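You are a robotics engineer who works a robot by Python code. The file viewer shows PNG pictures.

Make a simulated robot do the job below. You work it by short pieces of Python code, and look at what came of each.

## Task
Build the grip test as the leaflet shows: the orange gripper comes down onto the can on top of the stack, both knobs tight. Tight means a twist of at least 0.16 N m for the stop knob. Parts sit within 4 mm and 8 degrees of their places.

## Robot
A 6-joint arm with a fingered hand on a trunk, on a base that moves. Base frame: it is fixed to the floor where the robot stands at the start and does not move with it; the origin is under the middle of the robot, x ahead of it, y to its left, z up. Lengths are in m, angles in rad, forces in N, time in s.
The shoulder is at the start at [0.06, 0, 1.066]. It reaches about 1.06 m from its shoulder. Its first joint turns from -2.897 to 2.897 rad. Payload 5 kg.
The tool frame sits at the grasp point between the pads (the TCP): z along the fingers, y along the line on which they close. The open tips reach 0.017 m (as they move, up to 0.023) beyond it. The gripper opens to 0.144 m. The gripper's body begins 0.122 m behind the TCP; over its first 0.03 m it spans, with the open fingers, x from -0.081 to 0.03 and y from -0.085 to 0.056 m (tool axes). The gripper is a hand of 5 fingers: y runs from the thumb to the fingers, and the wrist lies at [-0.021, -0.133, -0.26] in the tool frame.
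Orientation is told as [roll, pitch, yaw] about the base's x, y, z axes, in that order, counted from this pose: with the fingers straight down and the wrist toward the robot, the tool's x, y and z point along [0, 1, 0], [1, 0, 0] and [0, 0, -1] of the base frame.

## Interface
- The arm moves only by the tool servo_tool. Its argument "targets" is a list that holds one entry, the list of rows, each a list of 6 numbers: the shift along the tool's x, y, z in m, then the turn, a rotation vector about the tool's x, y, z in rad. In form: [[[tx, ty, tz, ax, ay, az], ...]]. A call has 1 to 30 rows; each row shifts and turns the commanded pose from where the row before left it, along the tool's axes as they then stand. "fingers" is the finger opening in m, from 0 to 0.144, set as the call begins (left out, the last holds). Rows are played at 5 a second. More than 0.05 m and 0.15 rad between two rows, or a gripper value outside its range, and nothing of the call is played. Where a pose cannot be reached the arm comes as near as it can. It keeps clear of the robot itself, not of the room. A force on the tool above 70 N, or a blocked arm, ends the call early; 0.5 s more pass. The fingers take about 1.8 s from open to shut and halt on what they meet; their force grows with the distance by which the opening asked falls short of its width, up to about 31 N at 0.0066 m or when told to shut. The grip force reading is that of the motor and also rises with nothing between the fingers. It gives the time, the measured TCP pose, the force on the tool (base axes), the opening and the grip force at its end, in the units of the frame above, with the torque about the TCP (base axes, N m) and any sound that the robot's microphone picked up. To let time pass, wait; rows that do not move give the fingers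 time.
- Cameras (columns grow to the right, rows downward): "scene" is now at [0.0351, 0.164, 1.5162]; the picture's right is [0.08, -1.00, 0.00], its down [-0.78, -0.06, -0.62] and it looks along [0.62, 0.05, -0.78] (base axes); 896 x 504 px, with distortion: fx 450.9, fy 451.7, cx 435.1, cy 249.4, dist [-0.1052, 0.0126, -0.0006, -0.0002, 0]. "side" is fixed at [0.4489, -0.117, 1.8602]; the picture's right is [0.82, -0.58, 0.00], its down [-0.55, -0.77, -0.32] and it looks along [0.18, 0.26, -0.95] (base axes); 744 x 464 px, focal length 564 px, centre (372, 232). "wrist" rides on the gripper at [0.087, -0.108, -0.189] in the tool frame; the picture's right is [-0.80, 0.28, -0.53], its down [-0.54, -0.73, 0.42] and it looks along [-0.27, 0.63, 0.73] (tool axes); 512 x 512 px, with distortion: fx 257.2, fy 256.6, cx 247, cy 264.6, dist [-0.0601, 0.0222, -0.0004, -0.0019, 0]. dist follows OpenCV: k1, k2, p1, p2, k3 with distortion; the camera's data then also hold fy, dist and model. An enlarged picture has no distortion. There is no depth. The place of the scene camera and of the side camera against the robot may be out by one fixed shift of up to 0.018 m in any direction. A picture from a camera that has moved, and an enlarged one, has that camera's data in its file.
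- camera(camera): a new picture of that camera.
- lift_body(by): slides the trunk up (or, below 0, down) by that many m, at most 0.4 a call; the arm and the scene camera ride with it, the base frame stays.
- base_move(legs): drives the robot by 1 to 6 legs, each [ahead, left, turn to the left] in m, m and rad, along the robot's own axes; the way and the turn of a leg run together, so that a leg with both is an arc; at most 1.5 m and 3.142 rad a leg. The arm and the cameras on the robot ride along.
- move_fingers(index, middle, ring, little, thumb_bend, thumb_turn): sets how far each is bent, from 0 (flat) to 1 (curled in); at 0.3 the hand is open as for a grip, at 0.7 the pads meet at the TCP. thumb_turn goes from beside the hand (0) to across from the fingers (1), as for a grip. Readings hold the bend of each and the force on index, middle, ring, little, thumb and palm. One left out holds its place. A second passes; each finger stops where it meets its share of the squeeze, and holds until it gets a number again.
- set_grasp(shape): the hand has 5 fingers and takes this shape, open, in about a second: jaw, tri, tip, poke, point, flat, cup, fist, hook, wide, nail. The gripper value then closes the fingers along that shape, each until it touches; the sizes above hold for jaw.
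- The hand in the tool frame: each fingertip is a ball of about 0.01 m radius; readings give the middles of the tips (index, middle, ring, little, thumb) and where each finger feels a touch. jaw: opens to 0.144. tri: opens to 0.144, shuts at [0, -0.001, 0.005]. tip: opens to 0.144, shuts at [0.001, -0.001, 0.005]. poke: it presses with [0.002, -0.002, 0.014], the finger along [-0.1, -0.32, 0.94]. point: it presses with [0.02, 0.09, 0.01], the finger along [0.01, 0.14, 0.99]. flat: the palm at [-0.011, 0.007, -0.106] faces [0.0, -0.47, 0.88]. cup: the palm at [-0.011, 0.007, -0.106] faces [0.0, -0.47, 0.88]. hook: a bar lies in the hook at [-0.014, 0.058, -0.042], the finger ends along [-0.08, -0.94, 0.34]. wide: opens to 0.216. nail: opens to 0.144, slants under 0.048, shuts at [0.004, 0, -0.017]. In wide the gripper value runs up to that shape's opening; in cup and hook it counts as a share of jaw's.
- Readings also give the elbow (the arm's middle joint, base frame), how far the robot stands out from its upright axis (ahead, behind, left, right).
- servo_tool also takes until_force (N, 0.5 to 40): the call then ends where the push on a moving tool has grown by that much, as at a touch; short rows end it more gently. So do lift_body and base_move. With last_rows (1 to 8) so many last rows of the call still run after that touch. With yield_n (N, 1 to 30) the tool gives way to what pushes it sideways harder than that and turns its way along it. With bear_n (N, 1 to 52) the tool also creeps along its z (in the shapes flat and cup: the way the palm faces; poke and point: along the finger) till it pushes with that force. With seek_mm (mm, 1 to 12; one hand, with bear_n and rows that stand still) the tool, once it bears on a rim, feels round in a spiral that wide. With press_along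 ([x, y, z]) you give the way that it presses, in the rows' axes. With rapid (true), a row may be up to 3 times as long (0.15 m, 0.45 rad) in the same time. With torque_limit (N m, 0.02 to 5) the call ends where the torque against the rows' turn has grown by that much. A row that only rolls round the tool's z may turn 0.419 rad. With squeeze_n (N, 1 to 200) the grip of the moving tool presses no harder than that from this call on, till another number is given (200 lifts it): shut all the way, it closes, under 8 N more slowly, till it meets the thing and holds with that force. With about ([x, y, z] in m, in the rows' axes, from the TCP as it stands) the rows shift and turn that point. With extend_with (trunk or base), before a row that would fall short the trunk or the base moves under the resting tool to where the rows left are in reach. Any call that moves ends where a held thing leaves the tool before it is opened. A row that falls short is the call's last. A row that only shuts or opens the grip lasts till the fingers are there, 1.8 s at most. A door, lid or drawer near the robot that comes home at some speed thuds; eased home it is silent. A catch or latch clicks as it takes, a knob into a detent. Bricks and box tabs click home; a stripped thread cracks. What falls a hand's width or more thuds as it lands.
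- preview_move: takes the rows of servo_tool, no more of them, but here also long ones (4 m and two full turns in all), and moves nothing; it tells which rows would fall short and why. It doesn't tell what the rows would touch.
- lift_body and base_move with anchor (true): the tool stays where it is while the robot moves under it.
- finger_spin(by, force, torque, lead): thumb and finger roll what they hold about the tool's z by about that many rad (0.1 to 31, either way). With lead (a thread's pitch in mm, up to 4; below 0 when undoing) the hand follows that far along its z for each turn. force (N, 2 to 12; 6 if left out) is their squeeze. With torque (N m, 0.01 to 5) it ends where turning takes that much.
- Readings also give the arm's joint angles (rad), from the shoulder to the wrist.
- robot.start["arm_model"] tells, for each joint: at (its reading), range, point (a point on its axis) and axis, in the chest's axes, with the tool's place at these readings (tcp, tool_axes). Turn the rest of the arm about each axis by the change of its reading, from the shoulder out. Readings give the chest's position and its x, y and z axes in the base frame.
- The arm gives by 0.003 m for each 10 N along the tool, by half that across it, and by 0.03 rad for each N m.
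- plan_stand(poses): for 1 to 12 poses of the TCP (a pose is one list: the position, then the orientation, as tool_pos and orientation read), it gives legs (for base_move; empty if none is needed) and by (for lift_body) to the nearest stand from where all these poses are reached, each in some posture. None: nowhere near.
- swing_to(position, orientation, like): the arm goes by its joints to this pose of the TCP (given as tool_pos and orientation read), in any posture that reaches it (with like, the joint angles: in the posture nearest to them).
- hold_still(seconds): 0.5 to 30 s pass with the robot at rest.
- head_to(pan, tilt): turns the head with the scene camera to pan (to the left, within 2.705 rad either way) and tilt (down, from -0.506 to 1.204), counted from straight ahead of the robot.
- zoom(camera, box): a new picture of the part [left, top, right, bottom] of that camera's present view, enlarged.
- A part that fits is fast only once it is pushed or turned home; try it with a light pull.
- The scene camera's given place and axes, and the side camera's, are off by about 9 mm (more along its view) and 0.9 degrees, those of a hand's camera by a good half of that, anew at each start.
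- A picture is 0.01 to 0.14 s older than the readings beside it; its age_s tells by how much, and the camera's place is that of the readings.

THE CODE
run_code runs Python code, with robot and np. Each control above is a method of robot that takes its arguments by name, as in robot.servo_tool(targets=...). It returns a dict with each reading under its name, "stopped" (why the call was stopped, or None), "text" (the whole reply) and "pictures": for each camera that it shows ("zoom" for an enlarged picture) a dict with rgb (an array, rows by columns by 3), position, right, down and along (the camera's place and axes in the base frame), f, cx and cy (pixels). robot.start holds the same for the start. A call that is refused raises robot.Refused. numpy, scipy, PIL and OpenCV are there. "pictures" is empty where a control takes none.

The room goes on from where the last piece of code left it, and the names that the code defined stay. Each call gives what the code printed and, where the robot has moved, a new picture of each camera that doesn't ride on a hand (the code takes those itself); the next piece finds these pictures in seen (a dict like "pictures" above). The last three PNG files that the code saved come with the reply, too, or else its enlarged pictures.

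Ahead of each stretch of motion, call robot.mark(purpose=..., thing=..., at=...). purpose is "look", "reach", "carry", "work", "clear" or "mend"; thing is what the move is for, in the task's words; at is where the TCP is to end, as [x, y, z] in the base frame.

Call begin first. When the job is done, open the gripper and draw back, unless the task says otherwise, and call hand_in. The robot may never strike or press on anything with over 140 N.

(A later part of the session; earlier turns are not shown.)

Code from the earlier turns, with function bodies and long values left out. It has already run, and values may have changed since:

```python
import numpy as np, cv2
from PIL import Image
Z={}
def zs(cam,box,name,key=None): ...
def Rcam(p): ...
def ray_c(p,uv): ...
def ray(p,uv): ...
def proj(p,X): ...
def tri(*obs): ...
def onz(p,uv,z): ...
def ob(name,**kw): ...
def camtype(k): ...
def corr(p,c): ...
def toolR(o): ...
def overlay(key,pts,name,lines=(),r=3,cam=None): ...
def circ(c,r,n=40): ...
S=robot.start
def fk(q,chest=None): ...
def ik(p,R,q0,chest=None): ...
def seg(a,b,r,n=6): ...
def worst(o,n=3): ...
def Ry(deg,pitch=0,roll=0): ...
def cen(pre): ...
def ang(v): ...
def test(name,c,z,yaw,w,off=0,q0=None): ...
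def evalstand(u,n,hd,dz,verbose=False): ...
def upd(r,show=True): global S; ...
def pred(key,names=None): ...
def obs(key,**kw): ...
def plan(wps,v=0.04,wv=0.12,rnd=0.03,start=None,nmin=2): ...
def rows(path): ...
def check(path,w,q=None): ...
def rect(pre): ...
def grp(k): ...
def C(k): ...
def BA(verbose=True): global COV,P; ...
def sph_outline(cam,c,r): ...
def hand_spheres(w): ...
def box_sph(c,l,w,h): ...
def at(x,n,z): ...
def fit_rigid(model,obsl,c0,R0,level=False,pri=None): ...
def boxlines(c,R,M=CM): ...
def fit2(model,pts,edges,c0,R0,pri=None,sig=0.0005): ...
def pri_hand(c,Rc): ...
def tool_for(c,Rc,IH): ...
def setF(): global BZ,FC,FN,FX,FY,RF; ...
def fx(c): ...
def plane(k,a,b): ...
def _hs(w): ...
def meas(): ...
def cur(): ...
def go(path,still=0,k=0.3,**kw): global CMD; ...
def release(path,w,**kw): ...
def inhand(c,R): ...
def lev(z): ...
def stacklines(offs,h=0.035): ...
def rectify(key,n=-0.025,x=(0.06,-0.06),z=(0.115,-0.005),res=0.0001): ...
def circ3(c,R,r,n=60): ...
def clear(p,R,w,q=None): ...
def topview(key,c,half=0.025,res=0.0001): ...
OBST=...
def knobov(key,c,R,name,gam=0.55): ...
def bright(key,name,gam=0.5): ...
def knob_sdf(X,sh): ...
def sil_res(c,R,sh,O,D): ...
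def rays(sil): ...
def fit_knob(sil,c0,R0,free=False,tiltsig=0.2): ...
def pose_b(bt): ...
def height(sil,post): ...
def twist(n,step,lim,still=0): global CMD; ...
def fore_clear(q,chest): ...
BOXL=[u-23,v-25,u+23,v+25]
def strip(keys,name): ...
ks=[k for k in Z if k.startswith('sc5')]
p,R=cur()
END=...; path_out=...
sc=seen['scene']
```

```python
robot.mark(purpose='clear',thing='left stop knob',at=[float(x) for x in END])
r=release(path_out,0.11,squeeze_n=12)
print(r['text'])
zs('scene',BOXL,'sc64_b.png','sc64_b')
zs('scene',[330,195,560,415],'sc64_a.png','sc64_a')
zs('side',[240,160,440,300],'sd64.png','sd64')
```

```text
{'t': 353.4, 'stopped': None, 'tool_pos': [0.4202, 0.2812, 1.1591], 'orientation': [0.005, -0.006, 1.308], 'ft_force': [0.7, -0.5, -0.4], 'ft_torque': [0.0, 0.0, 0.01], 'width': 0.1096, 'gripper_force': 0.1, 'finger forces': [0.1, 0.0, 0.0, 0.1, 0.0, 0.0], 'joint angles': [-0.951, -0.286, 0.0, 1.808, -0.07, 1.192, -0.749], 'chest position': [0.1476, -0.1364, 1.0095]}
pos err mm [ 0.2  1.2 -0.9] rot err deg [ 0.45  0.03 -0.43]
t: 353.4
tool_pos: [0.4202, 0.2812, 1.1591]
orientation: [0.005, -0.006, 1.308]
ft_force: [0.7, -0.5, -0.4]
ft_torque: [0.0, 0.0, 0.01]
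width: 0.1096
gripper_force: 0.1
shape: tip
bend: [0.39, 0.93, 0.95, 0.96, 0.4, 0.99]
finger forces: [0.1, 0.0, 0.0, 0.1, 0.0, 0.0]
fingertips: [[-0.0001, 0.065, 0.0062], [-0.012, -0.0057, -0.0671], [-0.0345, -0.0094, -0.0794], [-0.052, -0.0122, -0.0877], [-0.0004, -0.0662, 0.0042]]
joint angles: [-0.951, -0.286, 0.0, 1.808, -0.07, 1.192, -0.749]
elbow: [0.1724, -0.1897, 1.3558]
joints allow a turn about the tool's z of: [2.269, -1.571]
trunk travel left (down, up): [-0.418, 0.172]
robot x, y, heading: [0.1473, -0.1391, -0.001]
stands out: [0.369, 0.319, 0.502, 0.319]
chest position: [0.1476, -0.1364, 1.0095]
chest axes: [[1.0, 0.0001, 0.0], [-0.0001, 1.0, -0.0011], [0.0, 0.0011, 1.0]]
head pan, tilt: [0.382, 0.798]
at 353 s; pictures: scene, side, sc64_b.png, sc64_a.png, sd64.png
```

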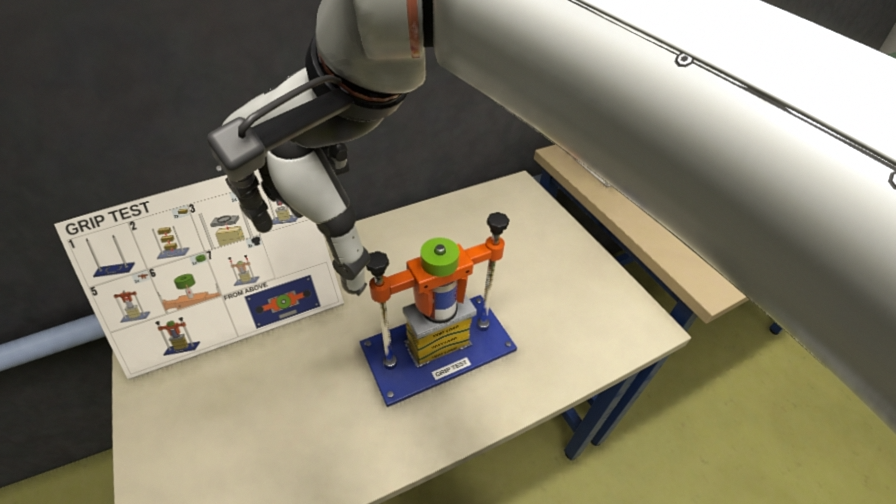

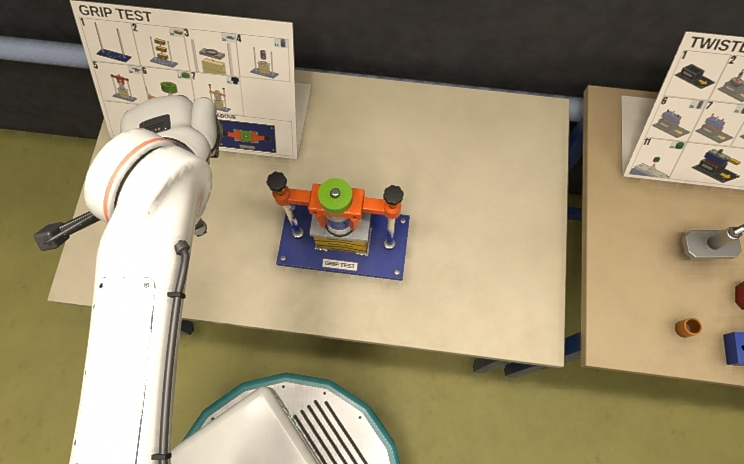

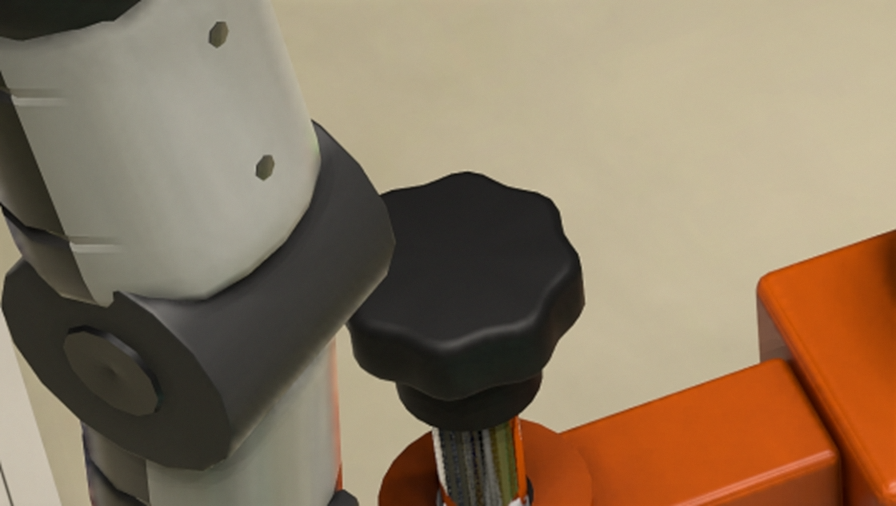

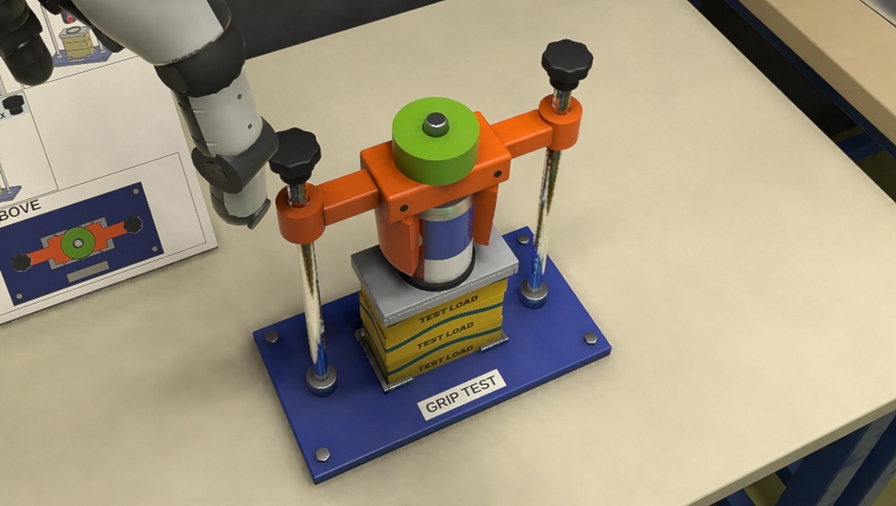

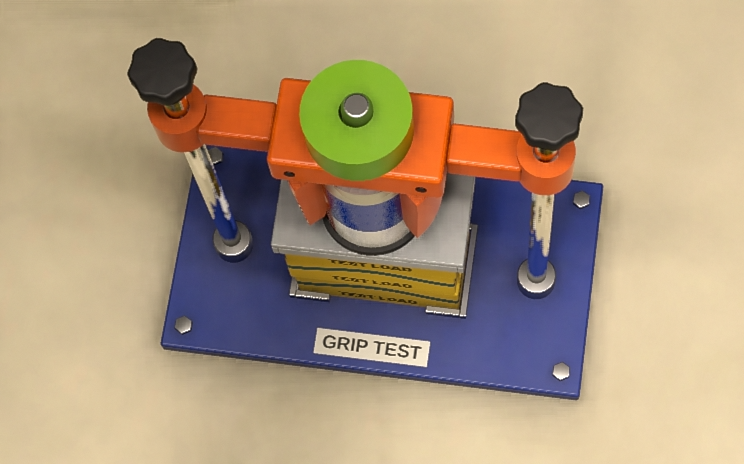

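```python
zs('scene',[130,300,230,365],'leaf_fin.png')
zs('scene',[385,230,500,375],'fin_stack.png')
zs('scene',[60,195,330,345],'leaf_all.png')
```

```text
at 353 s; pictures: leaf_fin.png, fin_stack.png, leaf_all.png
```

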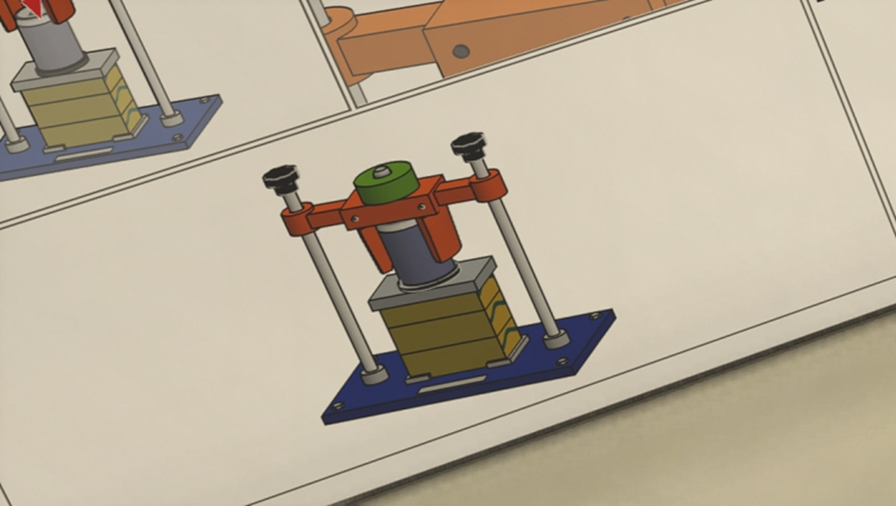

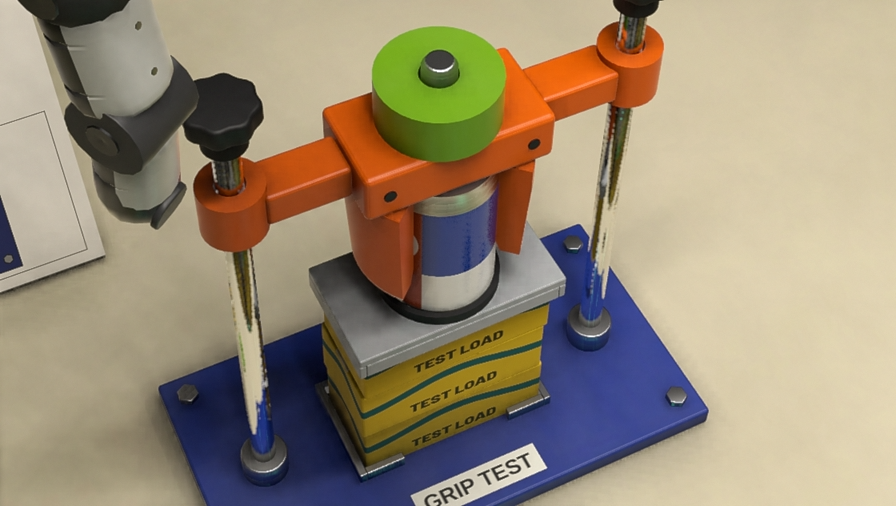

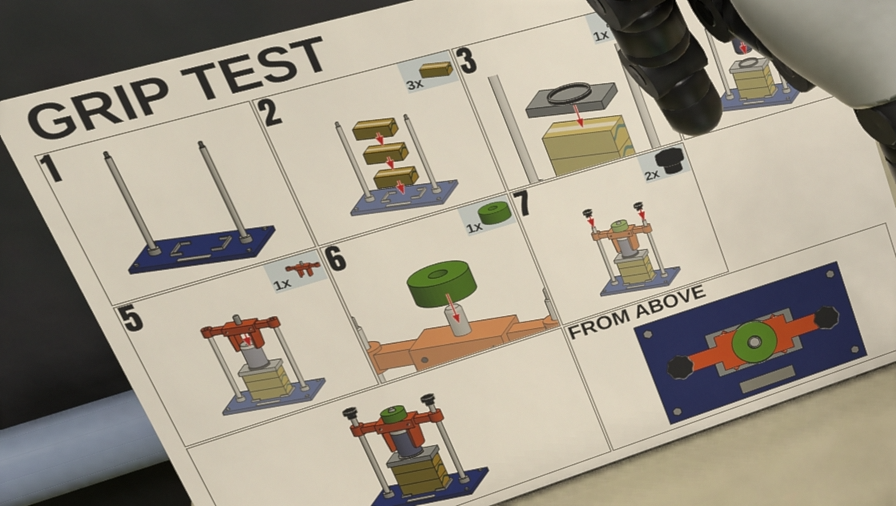

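Request:
hand_in()

```text
Handed in.
```

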